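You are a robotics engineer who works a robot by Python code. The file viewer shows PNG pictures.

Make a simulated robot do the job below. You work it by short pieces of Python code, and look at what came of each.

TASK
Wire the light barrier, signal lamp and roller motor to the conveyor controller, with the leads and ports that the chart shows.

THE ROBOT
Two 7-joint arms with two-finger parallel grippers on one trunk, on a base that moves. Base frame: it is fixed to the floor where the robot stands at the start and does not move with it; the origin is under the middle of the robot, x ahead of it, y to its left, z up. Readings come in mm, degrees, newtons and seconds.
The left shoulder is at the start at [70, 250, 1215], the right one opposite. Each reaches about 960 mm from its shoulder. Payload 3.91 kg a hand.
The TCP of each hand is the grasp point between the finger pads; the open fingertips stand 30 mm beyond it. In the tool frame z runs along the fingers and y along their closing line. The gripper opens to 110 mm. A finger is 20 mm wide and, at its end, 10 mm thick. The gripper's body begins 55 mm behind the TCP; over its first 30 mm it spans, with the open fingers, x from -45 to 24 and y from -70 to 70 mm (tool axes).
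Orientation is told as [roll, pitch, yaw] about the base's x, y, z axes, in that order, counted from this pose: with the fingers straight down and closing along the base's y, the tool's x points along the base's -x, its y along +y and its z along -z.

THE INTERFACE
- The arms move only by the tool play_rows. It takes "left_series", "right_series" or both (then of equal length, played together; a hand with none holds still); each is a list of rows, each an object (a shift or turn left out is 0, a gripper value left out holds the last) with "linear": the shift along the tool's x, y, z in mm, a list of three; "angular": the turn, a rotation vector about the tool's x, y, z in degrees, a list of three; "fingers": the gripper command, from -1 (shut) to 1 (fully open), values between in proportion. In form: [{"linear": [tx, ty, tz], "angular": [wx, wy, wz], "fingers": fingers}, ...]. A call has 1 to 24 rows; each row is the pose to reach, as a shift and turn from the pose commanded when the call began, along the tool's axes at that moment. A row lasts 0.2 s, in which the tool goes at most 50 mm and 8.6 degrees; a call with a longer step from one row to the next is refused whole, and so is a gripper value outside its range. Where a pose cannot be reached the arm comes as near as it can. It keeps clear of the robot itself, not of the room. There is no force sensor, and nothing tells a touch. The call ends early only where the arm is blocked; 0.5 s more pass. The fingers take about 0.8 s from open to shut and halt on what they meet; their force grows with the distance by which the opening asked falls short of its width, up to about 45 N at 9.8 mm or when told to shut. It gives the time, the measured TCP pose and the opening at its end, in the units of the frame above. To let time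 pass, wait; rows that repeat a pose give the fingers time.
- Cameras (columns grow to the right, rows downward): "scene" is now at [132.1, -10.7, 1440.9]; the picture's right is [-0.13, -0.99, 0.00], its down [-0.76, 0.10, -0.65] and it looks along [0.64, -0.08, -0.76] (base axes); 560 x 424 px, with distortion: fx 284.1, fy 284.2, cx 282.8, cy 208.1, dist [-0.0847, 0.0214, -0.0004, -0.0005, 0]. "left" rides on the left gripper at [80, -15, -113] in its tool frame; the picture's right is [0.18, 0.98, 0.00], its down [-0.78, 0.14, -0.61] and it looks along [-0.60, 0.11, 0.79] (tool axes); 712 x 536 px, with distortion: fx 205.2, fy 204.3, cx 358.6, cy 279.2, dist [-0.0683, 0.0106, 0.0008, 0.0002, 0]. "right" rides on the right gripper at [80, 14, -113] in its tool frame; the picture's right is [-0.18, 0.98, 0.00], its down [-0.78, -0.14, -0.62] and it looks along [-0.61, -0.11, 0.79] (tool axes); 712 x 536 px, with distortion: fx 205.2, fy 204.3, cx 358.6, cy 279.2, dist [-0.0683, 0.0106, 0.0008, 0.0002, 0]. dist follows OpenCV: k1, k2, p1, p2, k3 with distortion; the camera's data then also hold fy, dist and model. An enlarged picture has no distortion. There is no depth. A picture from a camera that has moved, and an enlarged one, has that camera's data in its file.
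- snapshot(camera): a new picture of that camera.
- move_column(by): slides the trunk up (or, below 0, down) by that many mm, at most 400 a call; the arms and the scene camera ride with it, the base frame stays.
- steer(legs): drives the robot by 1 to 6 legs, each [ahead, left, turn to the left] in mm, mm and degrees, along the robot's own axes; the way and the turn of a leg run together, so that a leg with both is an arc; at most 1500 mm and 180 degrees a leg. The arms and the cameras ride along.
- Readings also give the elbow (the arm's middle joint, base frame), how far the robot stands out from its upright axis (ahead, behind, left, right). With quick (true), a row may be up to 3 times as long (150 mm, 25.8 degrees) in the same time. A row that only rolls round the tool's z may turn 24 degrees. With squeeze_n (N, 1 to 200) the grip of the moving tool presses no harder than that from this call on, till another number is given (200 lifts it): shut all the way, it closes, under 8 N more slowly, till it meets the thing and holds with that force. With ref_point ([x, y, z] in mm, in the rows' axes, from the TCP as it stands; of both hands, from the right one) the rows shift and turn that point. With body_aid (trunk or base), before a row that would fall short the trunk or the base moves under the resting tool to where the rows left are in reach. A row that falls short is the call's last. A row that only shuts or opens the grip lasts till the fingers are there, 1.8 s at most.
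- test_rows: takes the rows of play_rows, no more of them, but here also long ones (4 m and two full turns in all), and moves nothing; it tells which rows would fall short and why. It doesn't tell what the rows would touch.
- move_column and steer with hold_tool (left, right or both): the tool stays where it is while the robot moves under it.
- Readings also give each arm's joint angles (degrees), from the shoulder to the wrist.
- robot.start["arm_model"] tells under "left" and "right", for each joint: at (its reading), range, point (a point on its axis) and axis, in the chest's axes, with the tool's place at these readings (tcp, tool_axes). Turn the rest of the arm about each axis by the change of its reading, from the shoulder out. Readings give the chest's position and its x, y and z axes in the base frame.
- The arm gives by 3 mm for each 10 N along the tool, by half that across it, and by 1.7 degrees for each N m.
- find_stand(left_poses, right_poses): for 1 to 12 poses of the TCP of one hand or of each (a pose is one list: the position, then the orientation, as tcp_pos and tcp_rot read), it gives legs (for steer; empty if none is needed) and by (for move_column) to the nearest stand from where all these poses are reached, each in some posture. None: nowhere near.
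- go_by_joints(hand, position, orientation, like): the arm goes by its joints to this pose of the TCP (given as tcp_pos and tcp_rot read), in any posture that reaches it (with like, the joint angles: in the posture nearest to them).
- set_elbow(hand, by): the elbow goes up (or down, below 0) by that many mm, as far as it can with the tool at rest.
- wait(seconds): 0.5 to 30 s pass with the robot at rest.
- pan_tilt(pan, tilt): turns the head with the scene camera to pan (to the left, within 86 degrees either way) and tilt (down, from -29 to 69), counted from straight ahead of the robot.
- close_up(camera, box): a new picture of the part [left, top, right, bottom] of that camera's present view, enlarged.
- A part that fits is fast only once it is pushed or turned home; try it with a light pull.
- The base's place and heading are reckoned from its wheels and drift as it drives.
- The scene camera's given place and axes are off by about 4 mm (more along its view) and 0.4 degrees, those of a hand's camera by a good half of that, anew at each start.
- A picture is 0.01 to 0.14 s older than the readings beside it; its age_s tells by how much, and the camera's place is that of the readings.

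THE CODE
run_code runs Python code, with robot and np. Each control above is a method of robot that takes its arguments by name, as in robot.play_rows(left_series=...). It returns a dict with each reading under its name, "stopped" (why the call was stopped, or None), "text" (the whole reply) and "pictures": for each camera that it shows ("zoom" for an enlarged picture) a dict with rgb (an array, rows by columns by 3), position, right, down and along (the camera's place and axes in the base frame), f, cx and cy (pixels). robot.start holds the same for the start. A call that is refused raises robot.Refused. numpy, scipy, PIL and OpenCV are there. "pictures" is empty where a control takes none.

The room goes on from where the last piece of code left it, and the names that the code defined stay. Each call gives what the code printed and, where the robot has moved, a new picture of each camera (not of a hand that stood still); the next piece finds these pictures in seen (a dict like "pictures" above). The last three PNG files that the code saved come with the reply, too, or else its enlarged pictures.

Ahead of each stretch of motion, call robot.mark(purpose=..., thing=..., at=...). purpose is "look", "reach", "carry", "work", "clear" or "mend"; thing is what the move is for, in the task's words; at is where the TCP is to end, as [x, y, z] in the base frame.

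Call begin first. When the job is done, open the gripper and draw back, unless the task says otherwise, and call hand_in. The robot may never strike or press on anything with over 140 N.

Request:
begin()

```text
The code runs in /workdir/runs/start0.
time: 0.0
left_tcp_pos: [477.1, 154.8, 1165.0]
left_tcp_rot: [0.0, 0.1, 0.1]
left_grip_width: 109.9
left_joint angles: [100.6, 42.0, -79.6, 117.0, -74.8, 101.8, -102.6]
left_elbow: [374.3, 504.4, 1275.3]
right_tcp_pos: [416.5, -279.3, 1195.1]
right_tcp_rot: [-0.1, 0.0, 0.0]
right_grip_width: 109.6
right_joint angles: [-20.2, 128.9, 37.2, 126.4, -54.1, 77.5, -128.2]
right_elbow: [175.8, -557.2, 1453.0]
trunk travel left (down, up): [-650.0, 290.0]
robot x, y, heading: [0.9, -0.2, 0.4]
stands out: [523.0, 290.0, 577.0, 639.0]
chest position: [4.4, -1.7, 1214.5]
chest axes: [[1.0, 0.0, -0.0032], [0.0, 1.0, 0.0004], [0.0032, -0.0004, 1.0]]
head pan, tilt: [-7.5, 49.6]
at 0 s; pictures: scene, right, left
```

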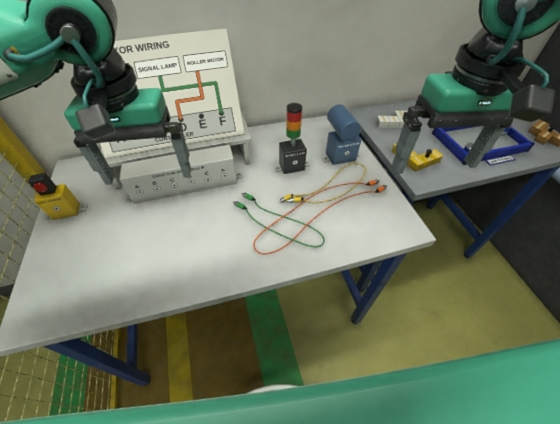

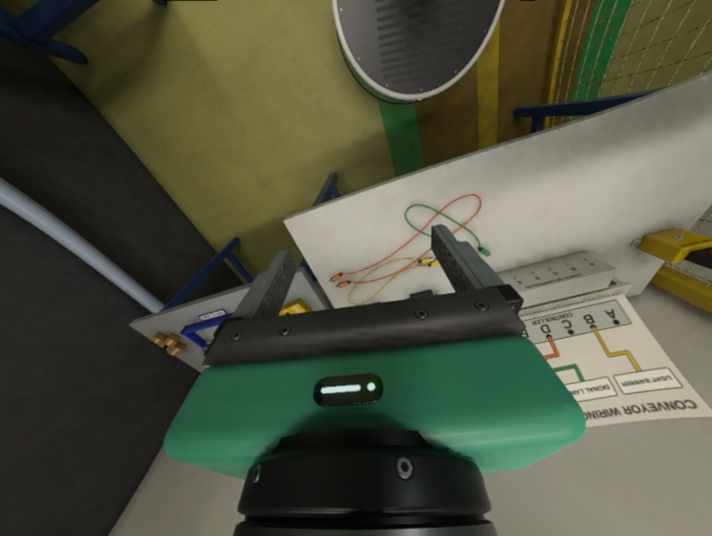

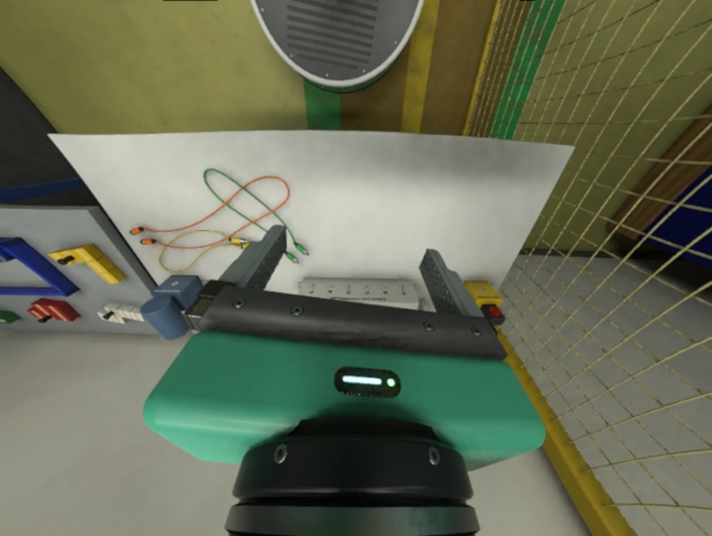

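```python
from PIL import Image
import cv2, json
print(robot.start.keys())
print({k:(v if k!='rgb' else v.shape) for k,v in robot.start['pictures']['scene'].items()})
print(robot.start['arm_model'])
def save(p,name,scale=1):
    im=Image.fromarray(p['rgb'] if isinstance(p,dict) else p)
    if scale!=1: im=im.resize((int(im.width*scale),int(im.height*scale)),Image.LANCZOS)
    im.save(name)
r=robot.close_up(camera='scene',box=[90,20,260,210]); print(r['text']); z1=r['pictures']['zoom']; print({k:(v if k!='rgb' else v.shape) for k,v in z1.items()})
save(z1,'a.png')
r=robot.close_up(camera='scene',box=[220,150,400,270]); z2=r['pictures']['zoom'];save(z2,'b.png')
r=robot.close_up(camera='right',box=[480,240,712,440]); z3=r['pictures']['zoom'];save(z3['rgb'][::-1,::-1],'c.png')
```

```text
dict_keys(['stopped', 'text', 'time', 'left_tcp_pos', 'left_tcp_rot', 'left_grip_width', 'left_joint angles', 'left_elbow', 'right_tcp_pos', 'right_tcp_rot', 'right_grip_width', 'right_joint angles', 'right_elbow', 'trunk travel left (down, up)', 'robot x, y, heading', 'stands out', 'chest position', 'chest axes', 'head pan, tilt', 'pictures', 'arm_model'])
{'position': array([ 132.1,  -10.7, 1440.9]), 'right': array([-1.313e-01, -9.913e-01,  1.000e-04]), 'down': array([-0.7575,  0.1003, -0.6451]), 'along': array([ 0.6395, -0.0848, -0.7641]), 'f': 284.1, 'cx': 282.8, 'cy': 208.1, 'fy': 284.2, 'dist': array([-0.0847,  0.0214, -0.0004, -0.0005,  0.    ]), 'model': 'radial', 'age_s': 0.05, 'rgb': (424, 560, 3)}
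{'left': {'at': [100.64, 41.99, -79.55, 117.0, -74.84, 101.79, -102.62], 'range': [[-66.0, 170.0], [-23.0, 147.0], [-147.0, 147.0], [2.0, 144.0], [-164.0, 164.0], [-115.0, 115.0], [-172.0, 172.0]], 'point': [[66.1, 174.8, 0.5], [66.1, 250.4, 0.5], [153.7, 330.7, 17.2], [370.4, 503.4, 62.2], [414.3, 395.6, 91.8], [468.1, 155.4, 143.6], [468.5, 155.4, 88.6]], 'axis': [[0.0, -1.0, 0.0004], [-0.1878, 0.0004, 0.9822], [-0.7301, -0.669, -0.1394], [0.3039, -0.1351, -0.9431], [-0.214, 0.9549, -0.2058], [0.9755, 0.2198, 0.0055], [-0.0056, 0.0002, 1.0]], 'slides': [False, False, False, False, False, False, False], 'tcp': [469.2, 155.4, -46.4], 'tool_axes': [[-1.0, -0.0014, -0.0056], [-0.0014, 1.0, -0.0002], [0.0056, -0.0002, -1.0]]}, 'right': {'at': [-20.19, 128.9, 37.23, 126.41, -54.14, 77.48, -128.16], 'range': [[-66.0, 170.0], [-23.0, 147.0], [-147.0, 147.0], [2.0, 144.0], [-164.0, 164.0], [-115.0, 115.0], [-172.0, 172.0]], 'point': [[66.1, -174.0, 0.6], [66.1, -249.6, 0.6], [91.9, -342.9, 71.5], [170.3, -553.2, 240.1], [256.1, -470.3, 226.4], [408.1, -277.2, 172.6], [408.4, -277.2, 117.6]], 'axis': [[0.0, -1.0, 0.0004], [-0.9396, 0.0001, 0.3422], [0.2148, -0.7781, 0.5903], [-0.3564, 0.5002, 0.7891], [0.6042, 0.7676, -0.2137], [-0.7864, 0.6178, -0.0044], [0.0054, -0.0003, -1.0]], 'slides': [False, False, False, False, False, False, False], 'tcp': [409.1, -277.2, -17.4], 'tool_axes': [[-1.0, -0.0002, -0.0054], [-0.0002, 1.0, -0.0003], [0.0054, -0.0003, -1.0]]}}
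2.07 times; it has an f, cx and cy of its own
{'position': array([ 132.1,  -10.7, 1440.9]), 'right': array([-1.313e-01, -9.913e-01,  1.000e-04]), 'down': array([-0.7575,  0.1003, -0.6451]), 'along': array([ 0.6395, -0.0848, -0.7641]), 'f': 588.9, 'cx': 516.6, 'cy': 415.6, 'age_s': 0.05, 'rgb': (420, 560, 3)}
at 0 s; pictures: a.png, b.png, c.png
```

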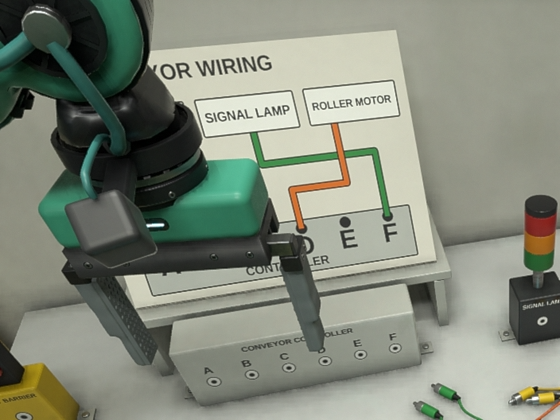

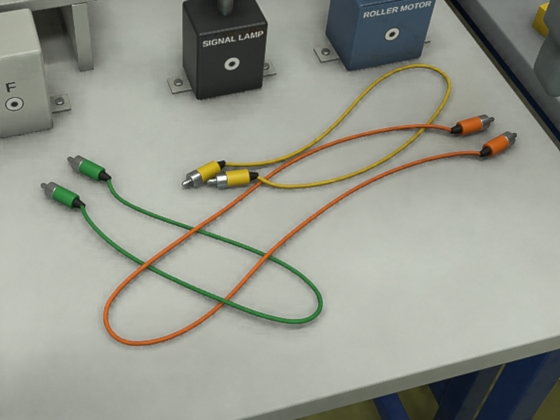

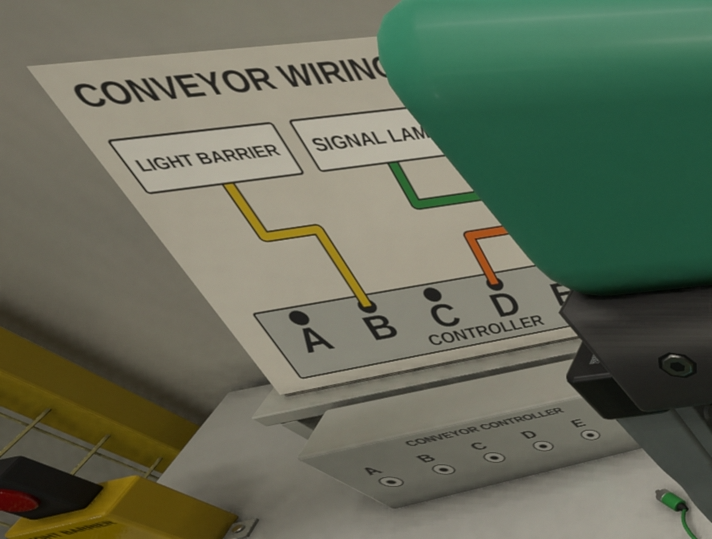

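```python
def cu(cam,box,name=None,flip=False,scale=1):
    r=robot.close_up(camera=cam,box=[int(round(b)) for b in box]); z=r['pictures']['zoom']
    if name: save(z['rgb'][::-1,::-1] if flip else z['rgb'],name,scale)
    return z
Z={}
Z['s_ctl']=cu('scene',[115,125,255,225],'a.png',scale=2)
Z['s_dev']=cu('scene',[265,95,375,180],'b.png',scale=2)
Z['s_lb']=cu('scene',[15,165,105,232],'c.png',scale=2)
```

```text
at 0 s; pictures: a.png, b.png, c.png
```

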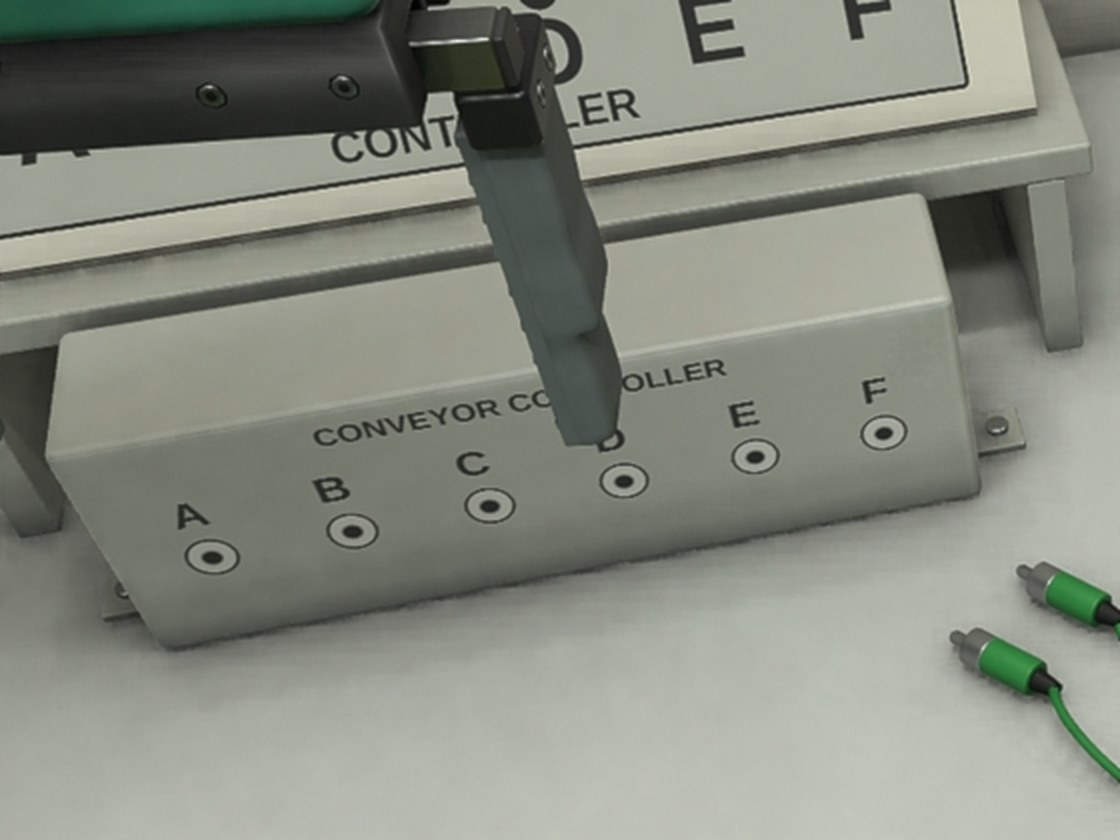

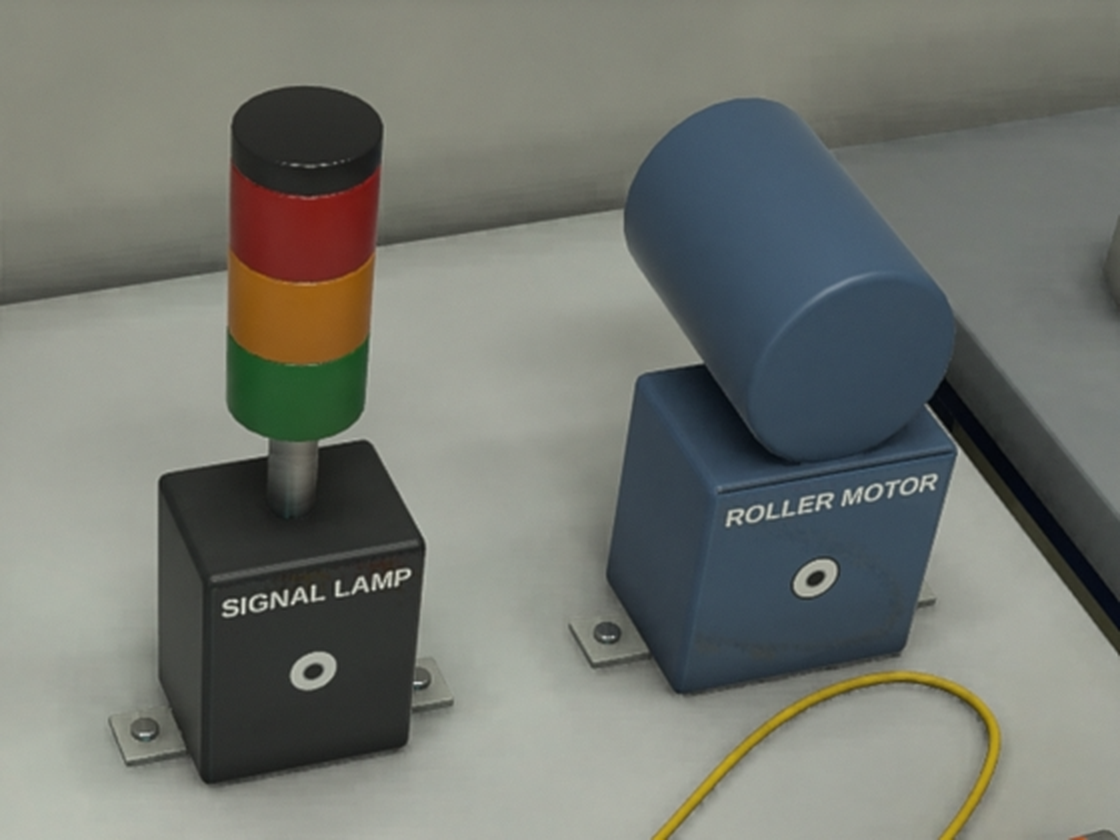

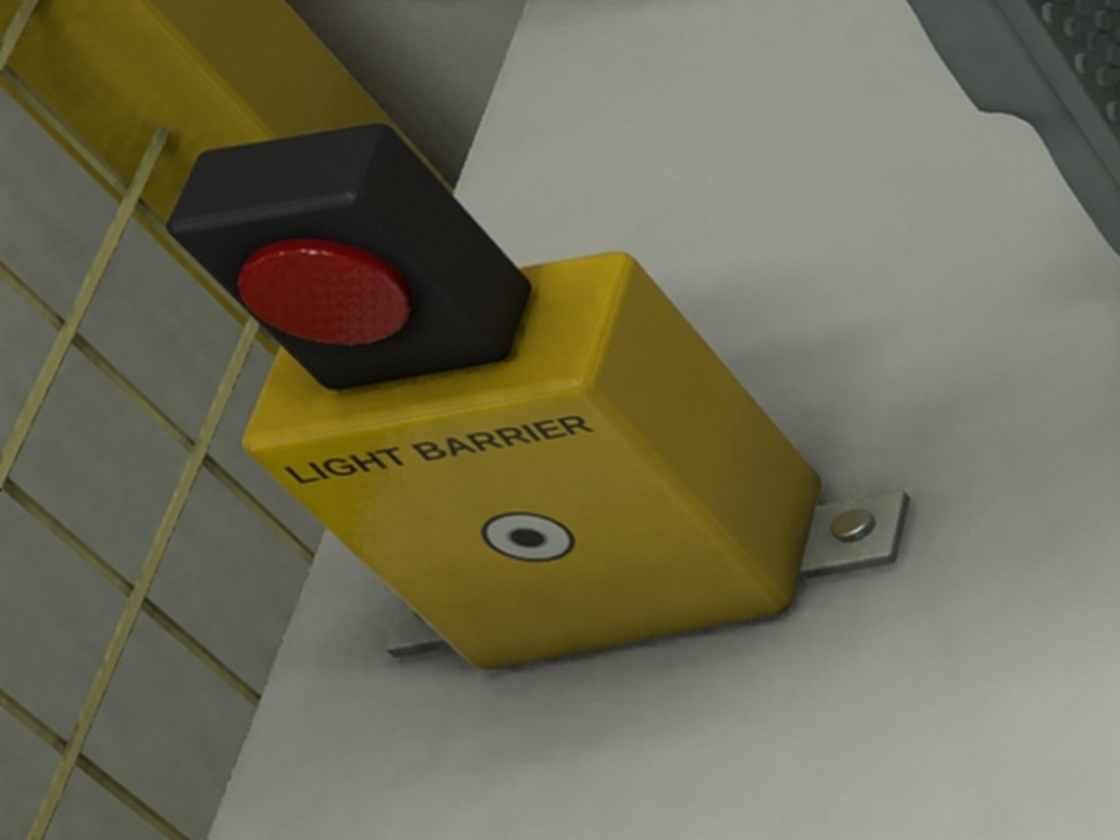

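```python
from scipy.spatial.transform import Rotation as Rot
def ray(p,u,v):
    f=p['f']; fy=p.get('fy',f)
    if 'dist' in p and p['dist'] is not None:
        K=np.array([[f,0,p['cx']],[0,fy,p['cy']],[0,0,1.]])
        x,y=cv2.undistortPointsIter(np.array([[[u,v]]],float),K,np.array(p['dist'],float),None,None,(3,100,1e-9))[0,0]
    else: x,y=(u-p['cx'])/f,(v-p['cy'])/fy
    d=np.array(p['right'])*x+np.array(p['down'])*y+np.array(p['along'])
    return np.array(p['position'],float),d/np.linalg.norm(d)
def proj(p,X):
    X=np.atleast_2d(np.array(X,float))-p['position']
    c=np.stack([X@p['right'],X@p['down'],X@p['along']],1)
    x,y=c[:,0]/c[:,2],c[:,1]/c[:,2]
    if 'dist' in p:
        k1,k2,p1,p2,k3=p['dist']; r2=x*x+y*y; g=1+k1*r2+k2*r2*r2+k3*r2**3
        x,y=x*g+2*p1*x*y+p2*(r2+2*x*x), y*g+p1*(r2+2*y*y)+2*p2*x*y
    o=np.stack([p['f']*x+p['cx'],p.get('fy',p['f'])*y+p['cy']],1)
    return o[0] if len(o)==1 else o
def tri(*rays):
    A=np.zeros((3,3));b=np.zeros(3)
    for o,d in rays:
        M=np.eye(3)-np.outer(d,d);A+=M;b+=M@o
    X=np.linalg.solve(A,b)
    return X,[round(float(np.linalg.norm(np.cross(X-o,d))),1) for o,d in rays]
def onz(p,u,v,z):
    o,d=ray(p,u,v); return o+d*(z-o[2])/d[2]
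np.set_printoptions(precision=1,suppress=True)
Z['l_ctl']=cu('left',[280,220,440,320],'a.png',scale=1.5)
Z['l_pl']=cu('left',[115,155,325,290],'b.png',scale=1.5)
Z['r_pl']=cu('right',[320,180,500,315],'c.png',scale=1.5)
for k in ['l_ctl','l_pl','r_pl']: print(Z[k]['rgb'].shape)
```

```text
(539, 712, 3)
(539, 712, 3)
(539, 712, 3)
at 0 s; pictures: a.png, b.png, c.png
```

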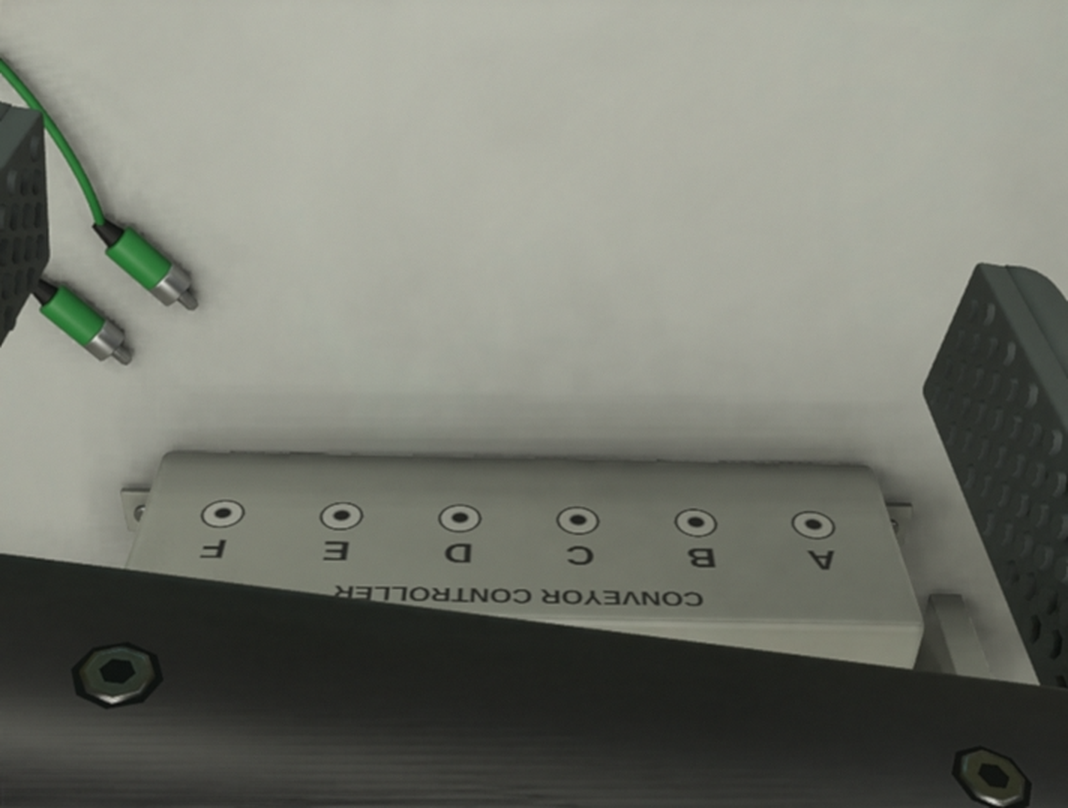

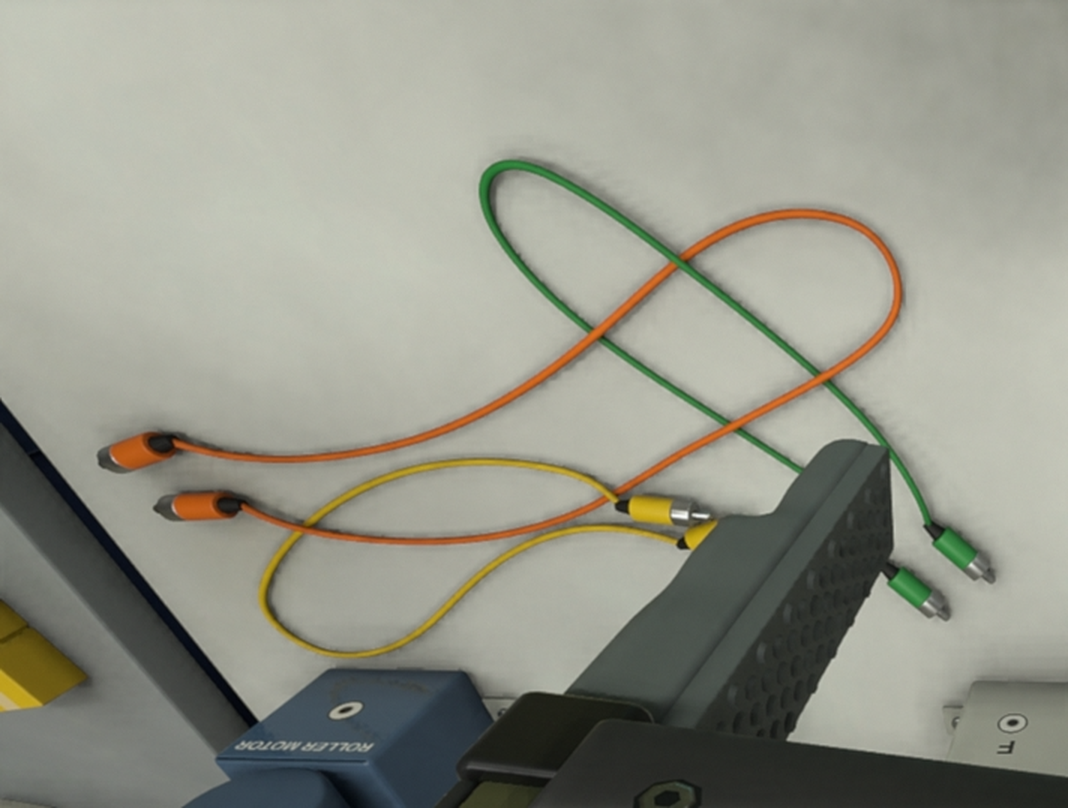

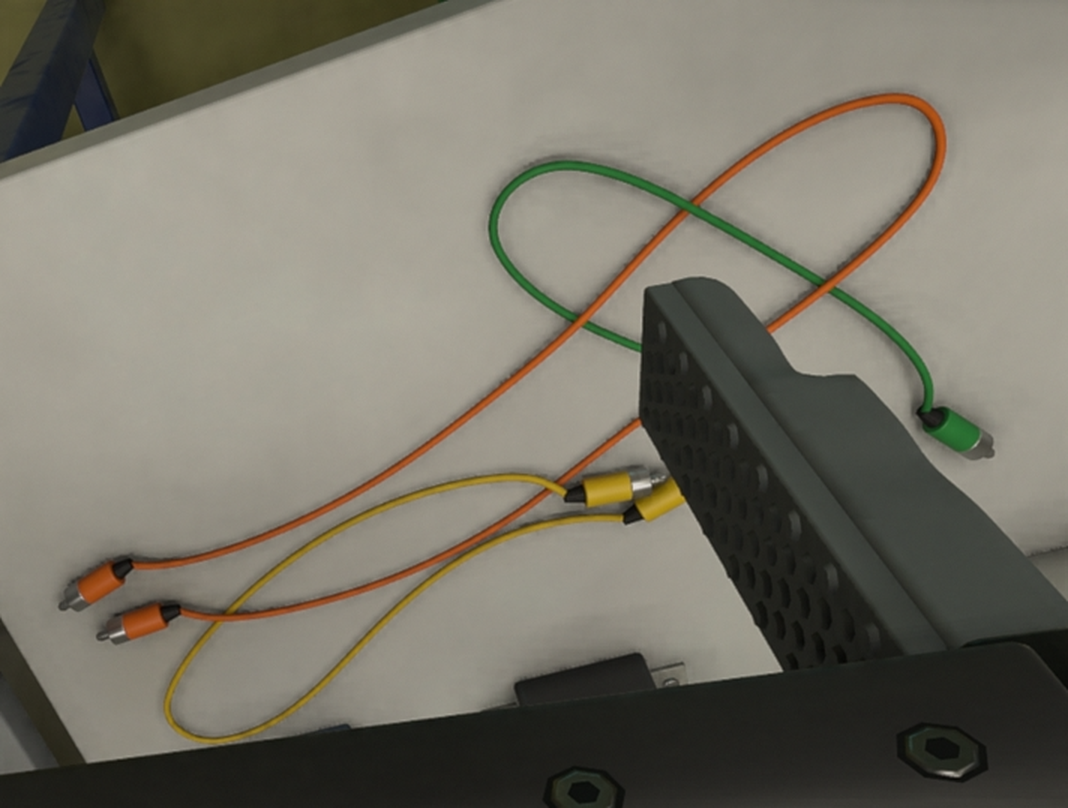

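```python
def R_(key,U,V,s): return ray(Z[key],(U+.5)/s-.5,(V+.5)/s-.5)
sc={'A':(212,557),'B':(352,531),'C':(489,506),'D':(624,481),'E':(755,457),'F':(884,432)}
lc={'A':(814,524),'B':(696,522),'C':(578,519),'D':(460,517),'E':(342,515),'F':(223,513)}
for k in sc: print(k,*tri(R_('s_ctl',*sc[k],2),R_('l_ctl',*lc[k],1.5)))
print('motor',*tri(R_('s_dev',815,578,2),R_('l_pl',345,710,1.5)))
print('ctl bottom corner R',*tri(R_('s_ctl',978,494,2),R_('l_ctl',166,453,1.5)))
print('ctl bottom corner L',*tri(R_('s_ctl',170,648,2),R_('l_ctl',872,467,1.5)))
print('ctl top corner L',*tri(R_('s_ctl',50,458,2),R_('l_ctl',921,626,1.5)))
print('g1 tip',*tri(R_('s_ctl',953,636,2),R_('l_ctl',195,307,1.5),R_('r_pl',992,454,1.5)))
print('g1 back',*tri(R_('s_ctl',1055,687,2),R_('l_ctl',100,226,1.5),R_('r_pl',925,413,1.5)))
print('g2 tip',*tri(R_('s_ctl',1020,570,2),R_('l_ctl',128,361,1.5)))
Z['s_y']=cu('scene',[268,180,328,220],'a.png',scale=1.6)
Z['s_g']=cu('scene',[240,200,335,265],'b.png',scale=2)
Z['s_o']=cu('scene',[325,155,400,205],'c.png',scale=1.6)
```

```text
A [698.5 306.2 892.4] [0.7, 0.7]
B [712.3 264.3 884.7] [1.4, 1.4]
C [725.9 220.9 877. ] [2.0, 2.0]
D [741.2 176.2 868.2] [2.5, 2.5]
E [754.7 129.8 861.5] [2.6, 2.6]
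F [766.5  81.9 857. ] [2.8, 2.8]
motor [ 841.3 -319.6  841.3] [1.5, 1.5]
ctl bottom corner R [773.8  50.6 813.3] [1.9, 1.9]
ctl bottom corner L [701.3 339.4 846.2] [1.2, 1.2]
ctl top corner L [684.3 328.2 956.4] [0.1, 0.1]
g1 tip [701.   60.6 807. ] [3.8, 1.5, 2.4]
g1 back [670.2  23.  807.5] [3.3, 1.4, 2.1]
g2 tip [725.   35.1 817.7] [1.9, 1.9]
at 0 s; pictures: a.png, b.png, c.png
```

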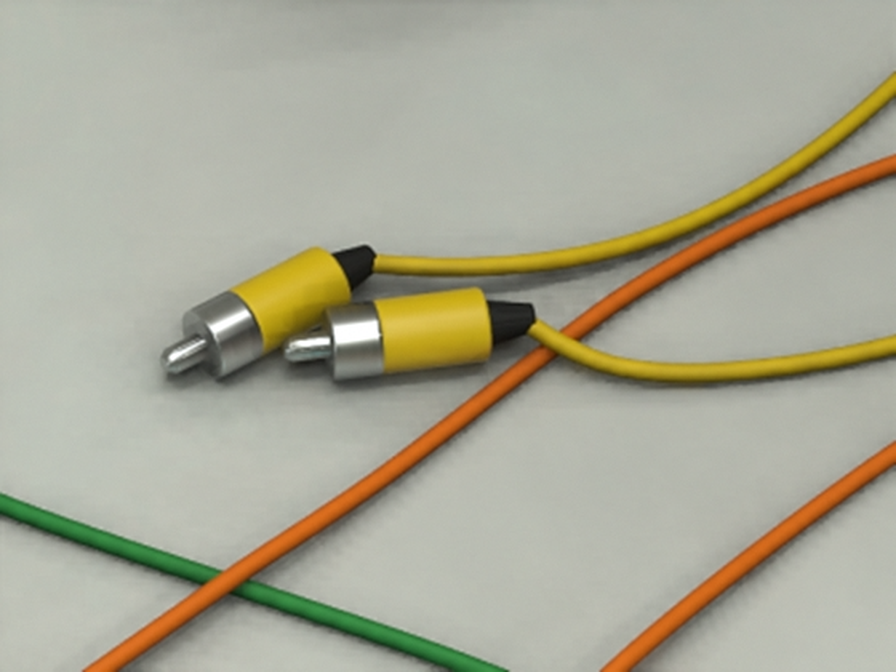

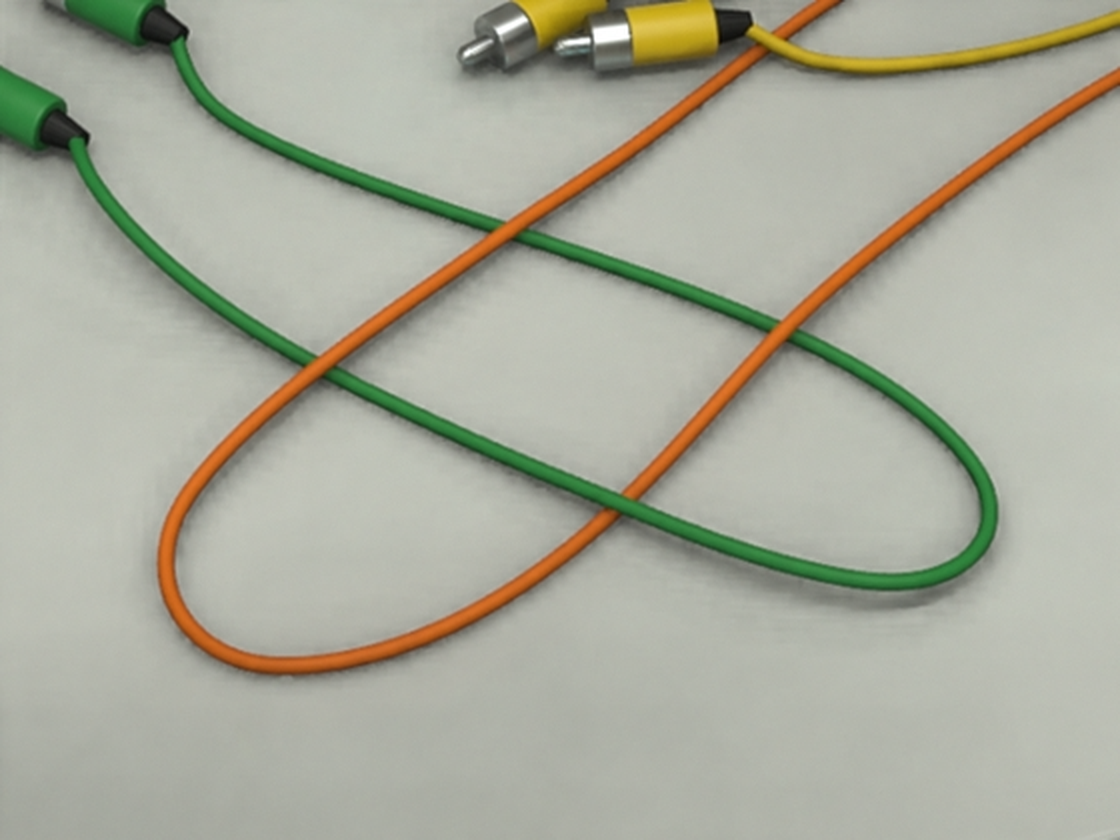

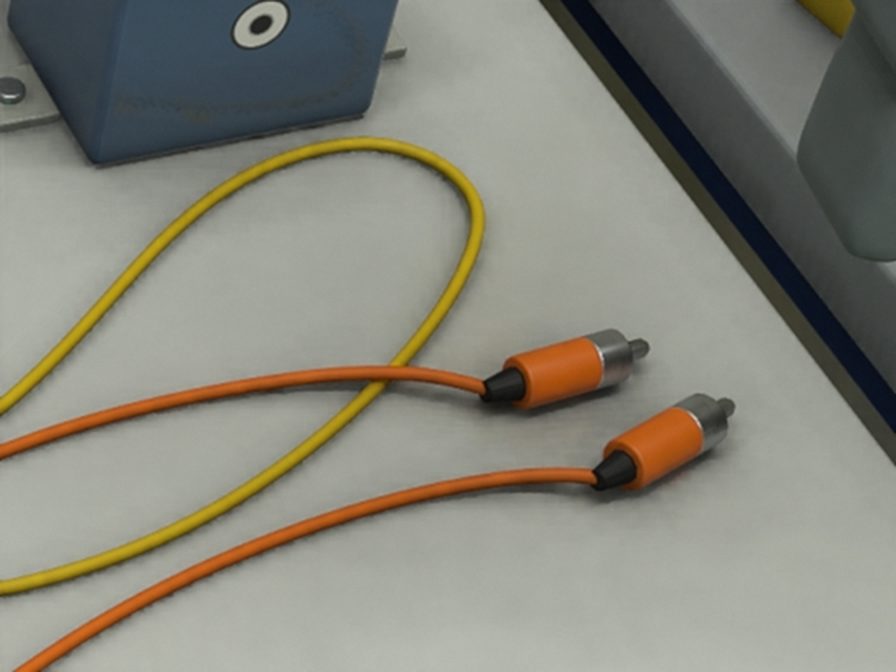

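```python
S0=robot.start['pictures']
def zoom_at(cam,pic,X,half=None,name=None,flip=False,scale=1):
    u,v=proj(pic,X); H,W=pic['rgb'].shape[:2]
    hw=half or W/12; hh=hw*H/W
    box=[max(0,u-hw),max(0,v-hh),min(W,u+hw),min(H,v+hh)]
    return cu(cam,box,name,flip,scale)
Z['r_ctl']=cu('right',[495,235,625,315],'a.png',scale=1.5)
Z['l_lb']=cu('left',[440,255,540,335],'b.png',scale=1.5)
Z['r_lb']=cu('right',[615,205,712,290],'c.png',scale=1.5)
```

```text
at 0 s; pictures: a.png, b.png, c.png
```

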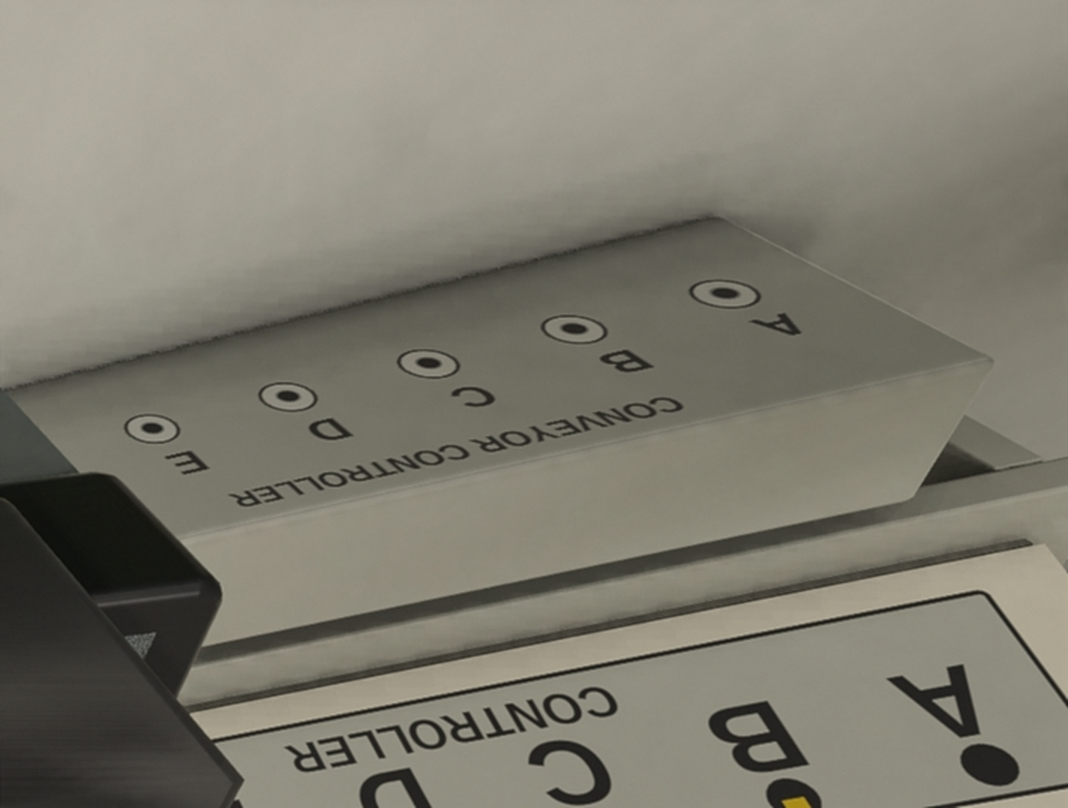

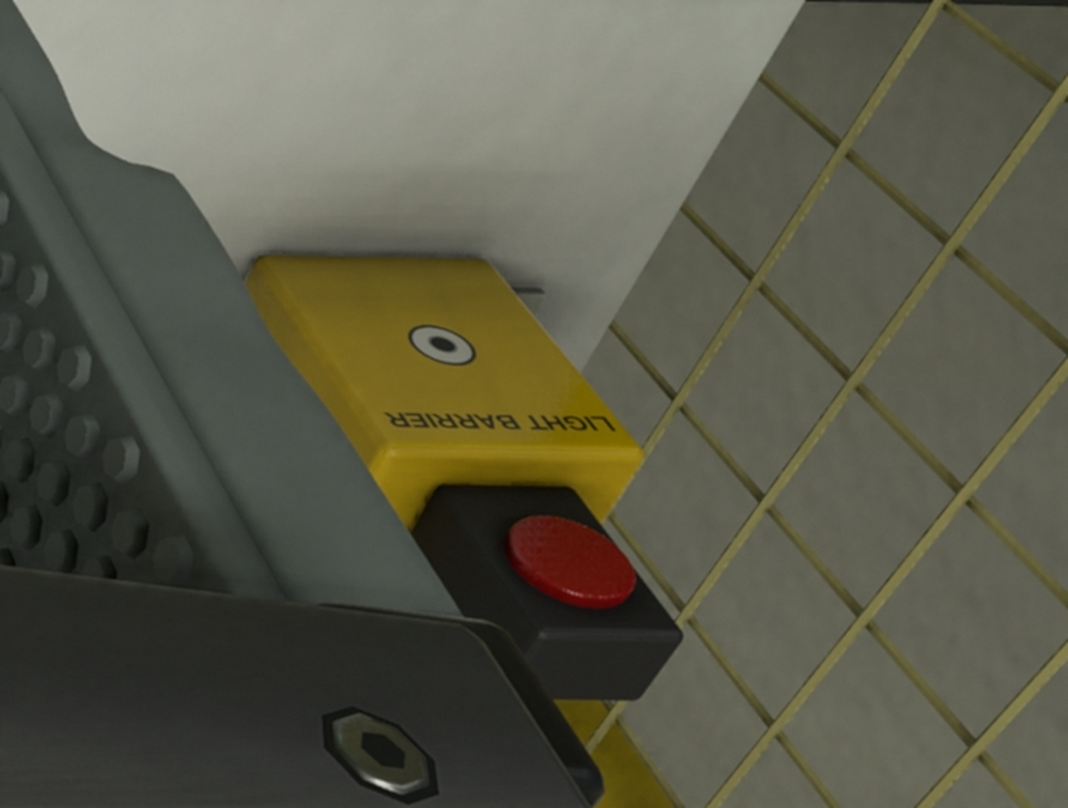

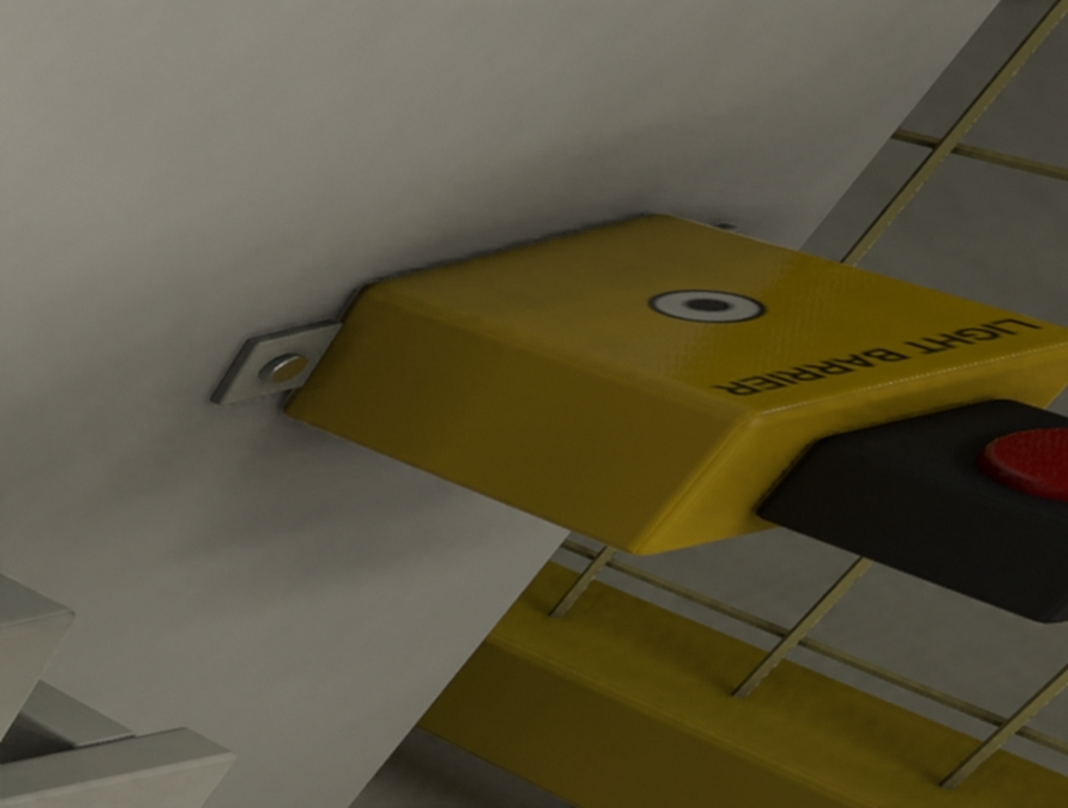

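```python
from scipy.optimize import least_squares
OBS=[]  # (cam, picdict, name, u, v, sigma_px)
def ob(cam,key,name,U,V,s,sig=1.0):
    p=Z[key] if isinstance(key,str) else key
    OBS.append((cam,{k:v for k,v in p.items() if k!='rgb'},name,(U+.5)/s-.5,(V+.5)/s-.5,sig))
for k in sc: ob('scene','s_ctl',k,*sc[k],2); ob('left','l_ctl',k,*lc[k],1.5)
for k,uv in {'A':(725,293),'B':(574,328),'C':(428,363),'D':(287,396),'E':(152,428)}.items(): ob('right','r_ctl',k,*uv,1.5)
ob('scene','s_lb','LB',527,537,2);ob('left','l_lb','LB',442,344,1.5);ob('right','r_lb','LB',707,305,1.5)
ob('scene','s_dev','M',815,578,2);ob('left','l_pl','M',345,710,1.5)
ob('scene','s_ctl','g1b',1055,687,2,2);ob('left','l_ctl','g1b',100,226,1.5,2);ob('right','r_pl','g1b',925,413,1.5,2)
ob('scene','s_ctl','g1t',955,637,2,2);ob('left','l_ctl','g1t',192,304,1.5,2);ob('right','r_pl','g1t',989,452,1.5,2)
ob('scene','s_y','y2b',533,318,1.6,2);ob('left','l_pl','y2b',617,506,1.5,2);ob('right','r_pl','y2b',567,496,1.5,2)
ob('scene','s_y','y1b',373,261,1.6,2);ob('left','l_pl','y1b',679,543,1.5,2);ob('right','r_pl','y1b',626,517,1.5,2)
ob('scene','s_o','o1b',487,389,1.6,2);ob('left','l_pl','o1b',239,506,1.5,2);ob('right','r_pl','o1b',178,612,1.5,2)
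ob('scene','s_o','o2b',598,476,1.6,2);ob('left','l_pl','o2b',172,442,1.5,2);ob('right','r_pl','o2b',130,566,1.5,2)
for n,a,b,c in [('x1',(620,504),(683,262),(693,207)),('x2',(785,332),(597,336),(581,321)),('x3',(322,368),(825,378),(828,287))]:
    ob('scene','s_g',n,*a,2,2);ob('left','l_pl',n,*b,1.5,2);ob('right','r_pl',n,*c,1.5,2)
CE={c:np.zeros(6) for c in ['scene','left','right']}
def corr(p,cam,e=None):
    e=CE[cam] if e is None else e
    A=np.stack([p['right'],p['down'],p['along']],1).astype(float)
    U_,_,Vt=np.linalg.svd(A);A=U_@Vt
    q=dict(p); q['position']=np.array(p['position'])+A@e[:3]
    B=A@Rot.from_rotvec(np.radians(e[3:])).as_matrix()
    q['right'],q['down'],q['along']=B[:,0],B[:,1],B[:,2]
    return q
PT={}
def bundle(verbose=True):
    names=sorted({o[2] for o in OBS}-set('ABCDEF'))
    names=[n for n in names if sum(o[2]==n for o in OBS)>=2]
    obs=[o for o in OBS if o[2] in names or o[2] in 'ABCDEF']
    x0=[0]*18+[740,320,850,0,47]
    for n in names: x0+=list(PT.get(n,tri(*[ray(o[1],o[3],o[4]) for o in obs if o[2]==n])[0]))
    def unpack(x):
        ce={c:x[6*i:6*i+6] for i,c in enumerate(['scene','left','right'])}
        a=np.radians(x[21]); P={k:x[18:21]+i*x[22]*np.array([np.sin(a),-np.cos(a),0]) for i,k in enumerate('ABCDEF')}
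        for i,n in enumerate(names): P[n]=x[23+3*i:26+3*i]
        return ce,P
    def res(x):
        ce,P=unpack(x); r=[]
        for cam,p,n,u,v,s in obs: r+=list((proj(corr(p,cam,ce[cam]),P[n])-[u,v])/s)
        r+=list(ce['scene']/[3,3,5,.3,.3,.3])+list(ce['left']/[2,2,3,.2,.2,.2])+list(ce['right']/[2,2,3,.2,.2,.2])
        zs=[P[n][2] for n in ['g1b','g1t','y1b','o1b','o2b'] if n in P]
        r+=list((np.array(zs)-np.mean(zs))/0.7)
        return np.array(r)
    s=least_squares(res,np.array(x0,float))
    ce,P=unpack(s.x); CE.update(ce); PT.update(P)
    C=np.linalg.inv(s.jac.T@s.jac); sd=np.sqrt(np.diag(C))
    if verbose:
        print('rms',np.sqrt(np.mean(s.fun**2)),'ctl yaw',s.x[21],'pitch',s.x[22],'sd',sd[18:23])
        for c in ce: print(c,np.round(ce[c],2).tolist())
        for n in P: print(n,P[n])
    return s
s=bundle()
```

```text
rms 0.36999921410306563 ctl yaw 8.740057782946096 pitch 49.787142655260766 sd [4.  3.6 4.4 0.2 0.4]
scene [-0.64, 1.03, 3.86, -0.16, 0.19, -0.5]
left [0.19, 0.42, -1.41, -0.02, -0.16, 0.14]
right [-0.45, 0.07, 0.09, -0.02, 0.17, 0.01]
A [736.2 326.2 845.5]
B [743.8 276.9 845.5]
C [751.4 227.7 845.5]
D [758.9 178.5 845.5]
E [766.5 129.3 845.5]
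F [774.1  80.1 845.5]
LB [701.1 557.5 845.3]
M [ 834.6 -317.2  845.8]
g1b [667.9  22.  808.6]
g1t [697.1  58.1 808.5]
o1b [ 722.9 -356.1  808.5]
o2b [ 688.3 -374.7  808.4]
x1 [547.6 -93.9 804.5]
x2 [ 591.4 -140.9  804.6]
x3 [594.2 -31.1 804.4]
y1b [ 704.2 -119.2  808.7]
y2b [ 684.7 -148.6  809.5]
at 0 s; pictures: none, as the robot has not moved
```

```python
def topview(p,cam,xr,yr,z,res,name=None,grid=50):
    q=corr(p,cam)
    xs=np.arange(xr[1],xr[0],-res); ys=np.arange(yr[1],yr[0],-res)
    Xg,Yg=np.meshgrid(xs,ys,indexing='ij')
    uv=proj(q,np.stack([Xg.ravel(),Yg.ravel(),np.full(Xg.size,z)],1)).reshape(*Xg.shape,2).astype(np.float32)
    im=cv2.remap(p['rgb'],uv[...,0],uv[...,1],cv2.INTER_CUBIC).copy()
    if grid:
        ov=im.copy()
        for x in np.arange(np.ceil(xr[0]/grid)*grid,xr[1],grid):
            r=int(round((xr[1]-x)/res)); cv2.line(ov,(0,r),(im.shape[1],r),(0,0,255),1); cv2.putText(im,str(int(x)),(2,r-2),0,.4,(0,0,160),1);cv2.putText(ov,str(int(x)),(2,r-2),0,.4,(0,0,160),1)
        for y in np.arange(np.ceil(yr[0]/grid)*grid,yr[1],grid):
            c=int(round((yr[1]-y)/res)); cv2.line(ov,(c,0),(c,im.shape[0]),(0,0,255),1); cv2.putText(im,str(int(y)),(c+2,12),0,.4,(0,0,160),1);cv2.putText(ov,str(int(y)),(c+2,12),0,.4,(0,0,160),1)
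        im=cv2.addWeighted(im,.75,ov,.25,0)
    if name: save(im,name)
    return im
topview(S0['scene'],'scene',(250,1100),(-600,750),800,1.1,'a.png',100)
Z['s_all']=cu('scene',[225,145,400,270])
topview(Z['s_all'],'scene',(470,900),(-450,120),804,.5,'b.png')
topview(Z['s_y'],'scene',(650,750),(-200,-50),808.5,.15,'c.png',10)
def oz(cam,key,U,V,s,z): return onz(corr(Z[key],cam),(U+.5)/s-.5,(V+.5)/s-.5,z)
for n,k,a,b in [('lamp','s_dev',(208,783),(406,746)),('motor','s_dev',(680,694),(903,654)),('lb','s_lb',(482,669),(785,610)),('ctl','s_ctl',(175,649),(976,497))]:
    A=oz('scene',k,*a,2,800);B=oz('scene',k,*b,2,800); print(n,A,B,np.degrees(np.arctan2(B[0]-A[0],A[1]-B[1])))
print('lamp socket',oz('scene','s_dev',313,671,2,845.5))
```

```text
lamp [ 807.1 -106.4  800. ] [ 817.4 -176.4  800. ] 8.35500121082491
motor [ 832.5 -276.5  800. ] [ 844.  -360.6  800. ] 7.798254171638328
lb [699.3 594.4 800. ] [710.4 524.7 800. ] 8.992981367325742
ctl [734.5 356.5 800. ] [780.6  49.7 800. ] 8.543052269795272
lamp socket [ 807.8 -140.6  845.5]
at 0 s; pictures: a.png, b.png, c.png
```

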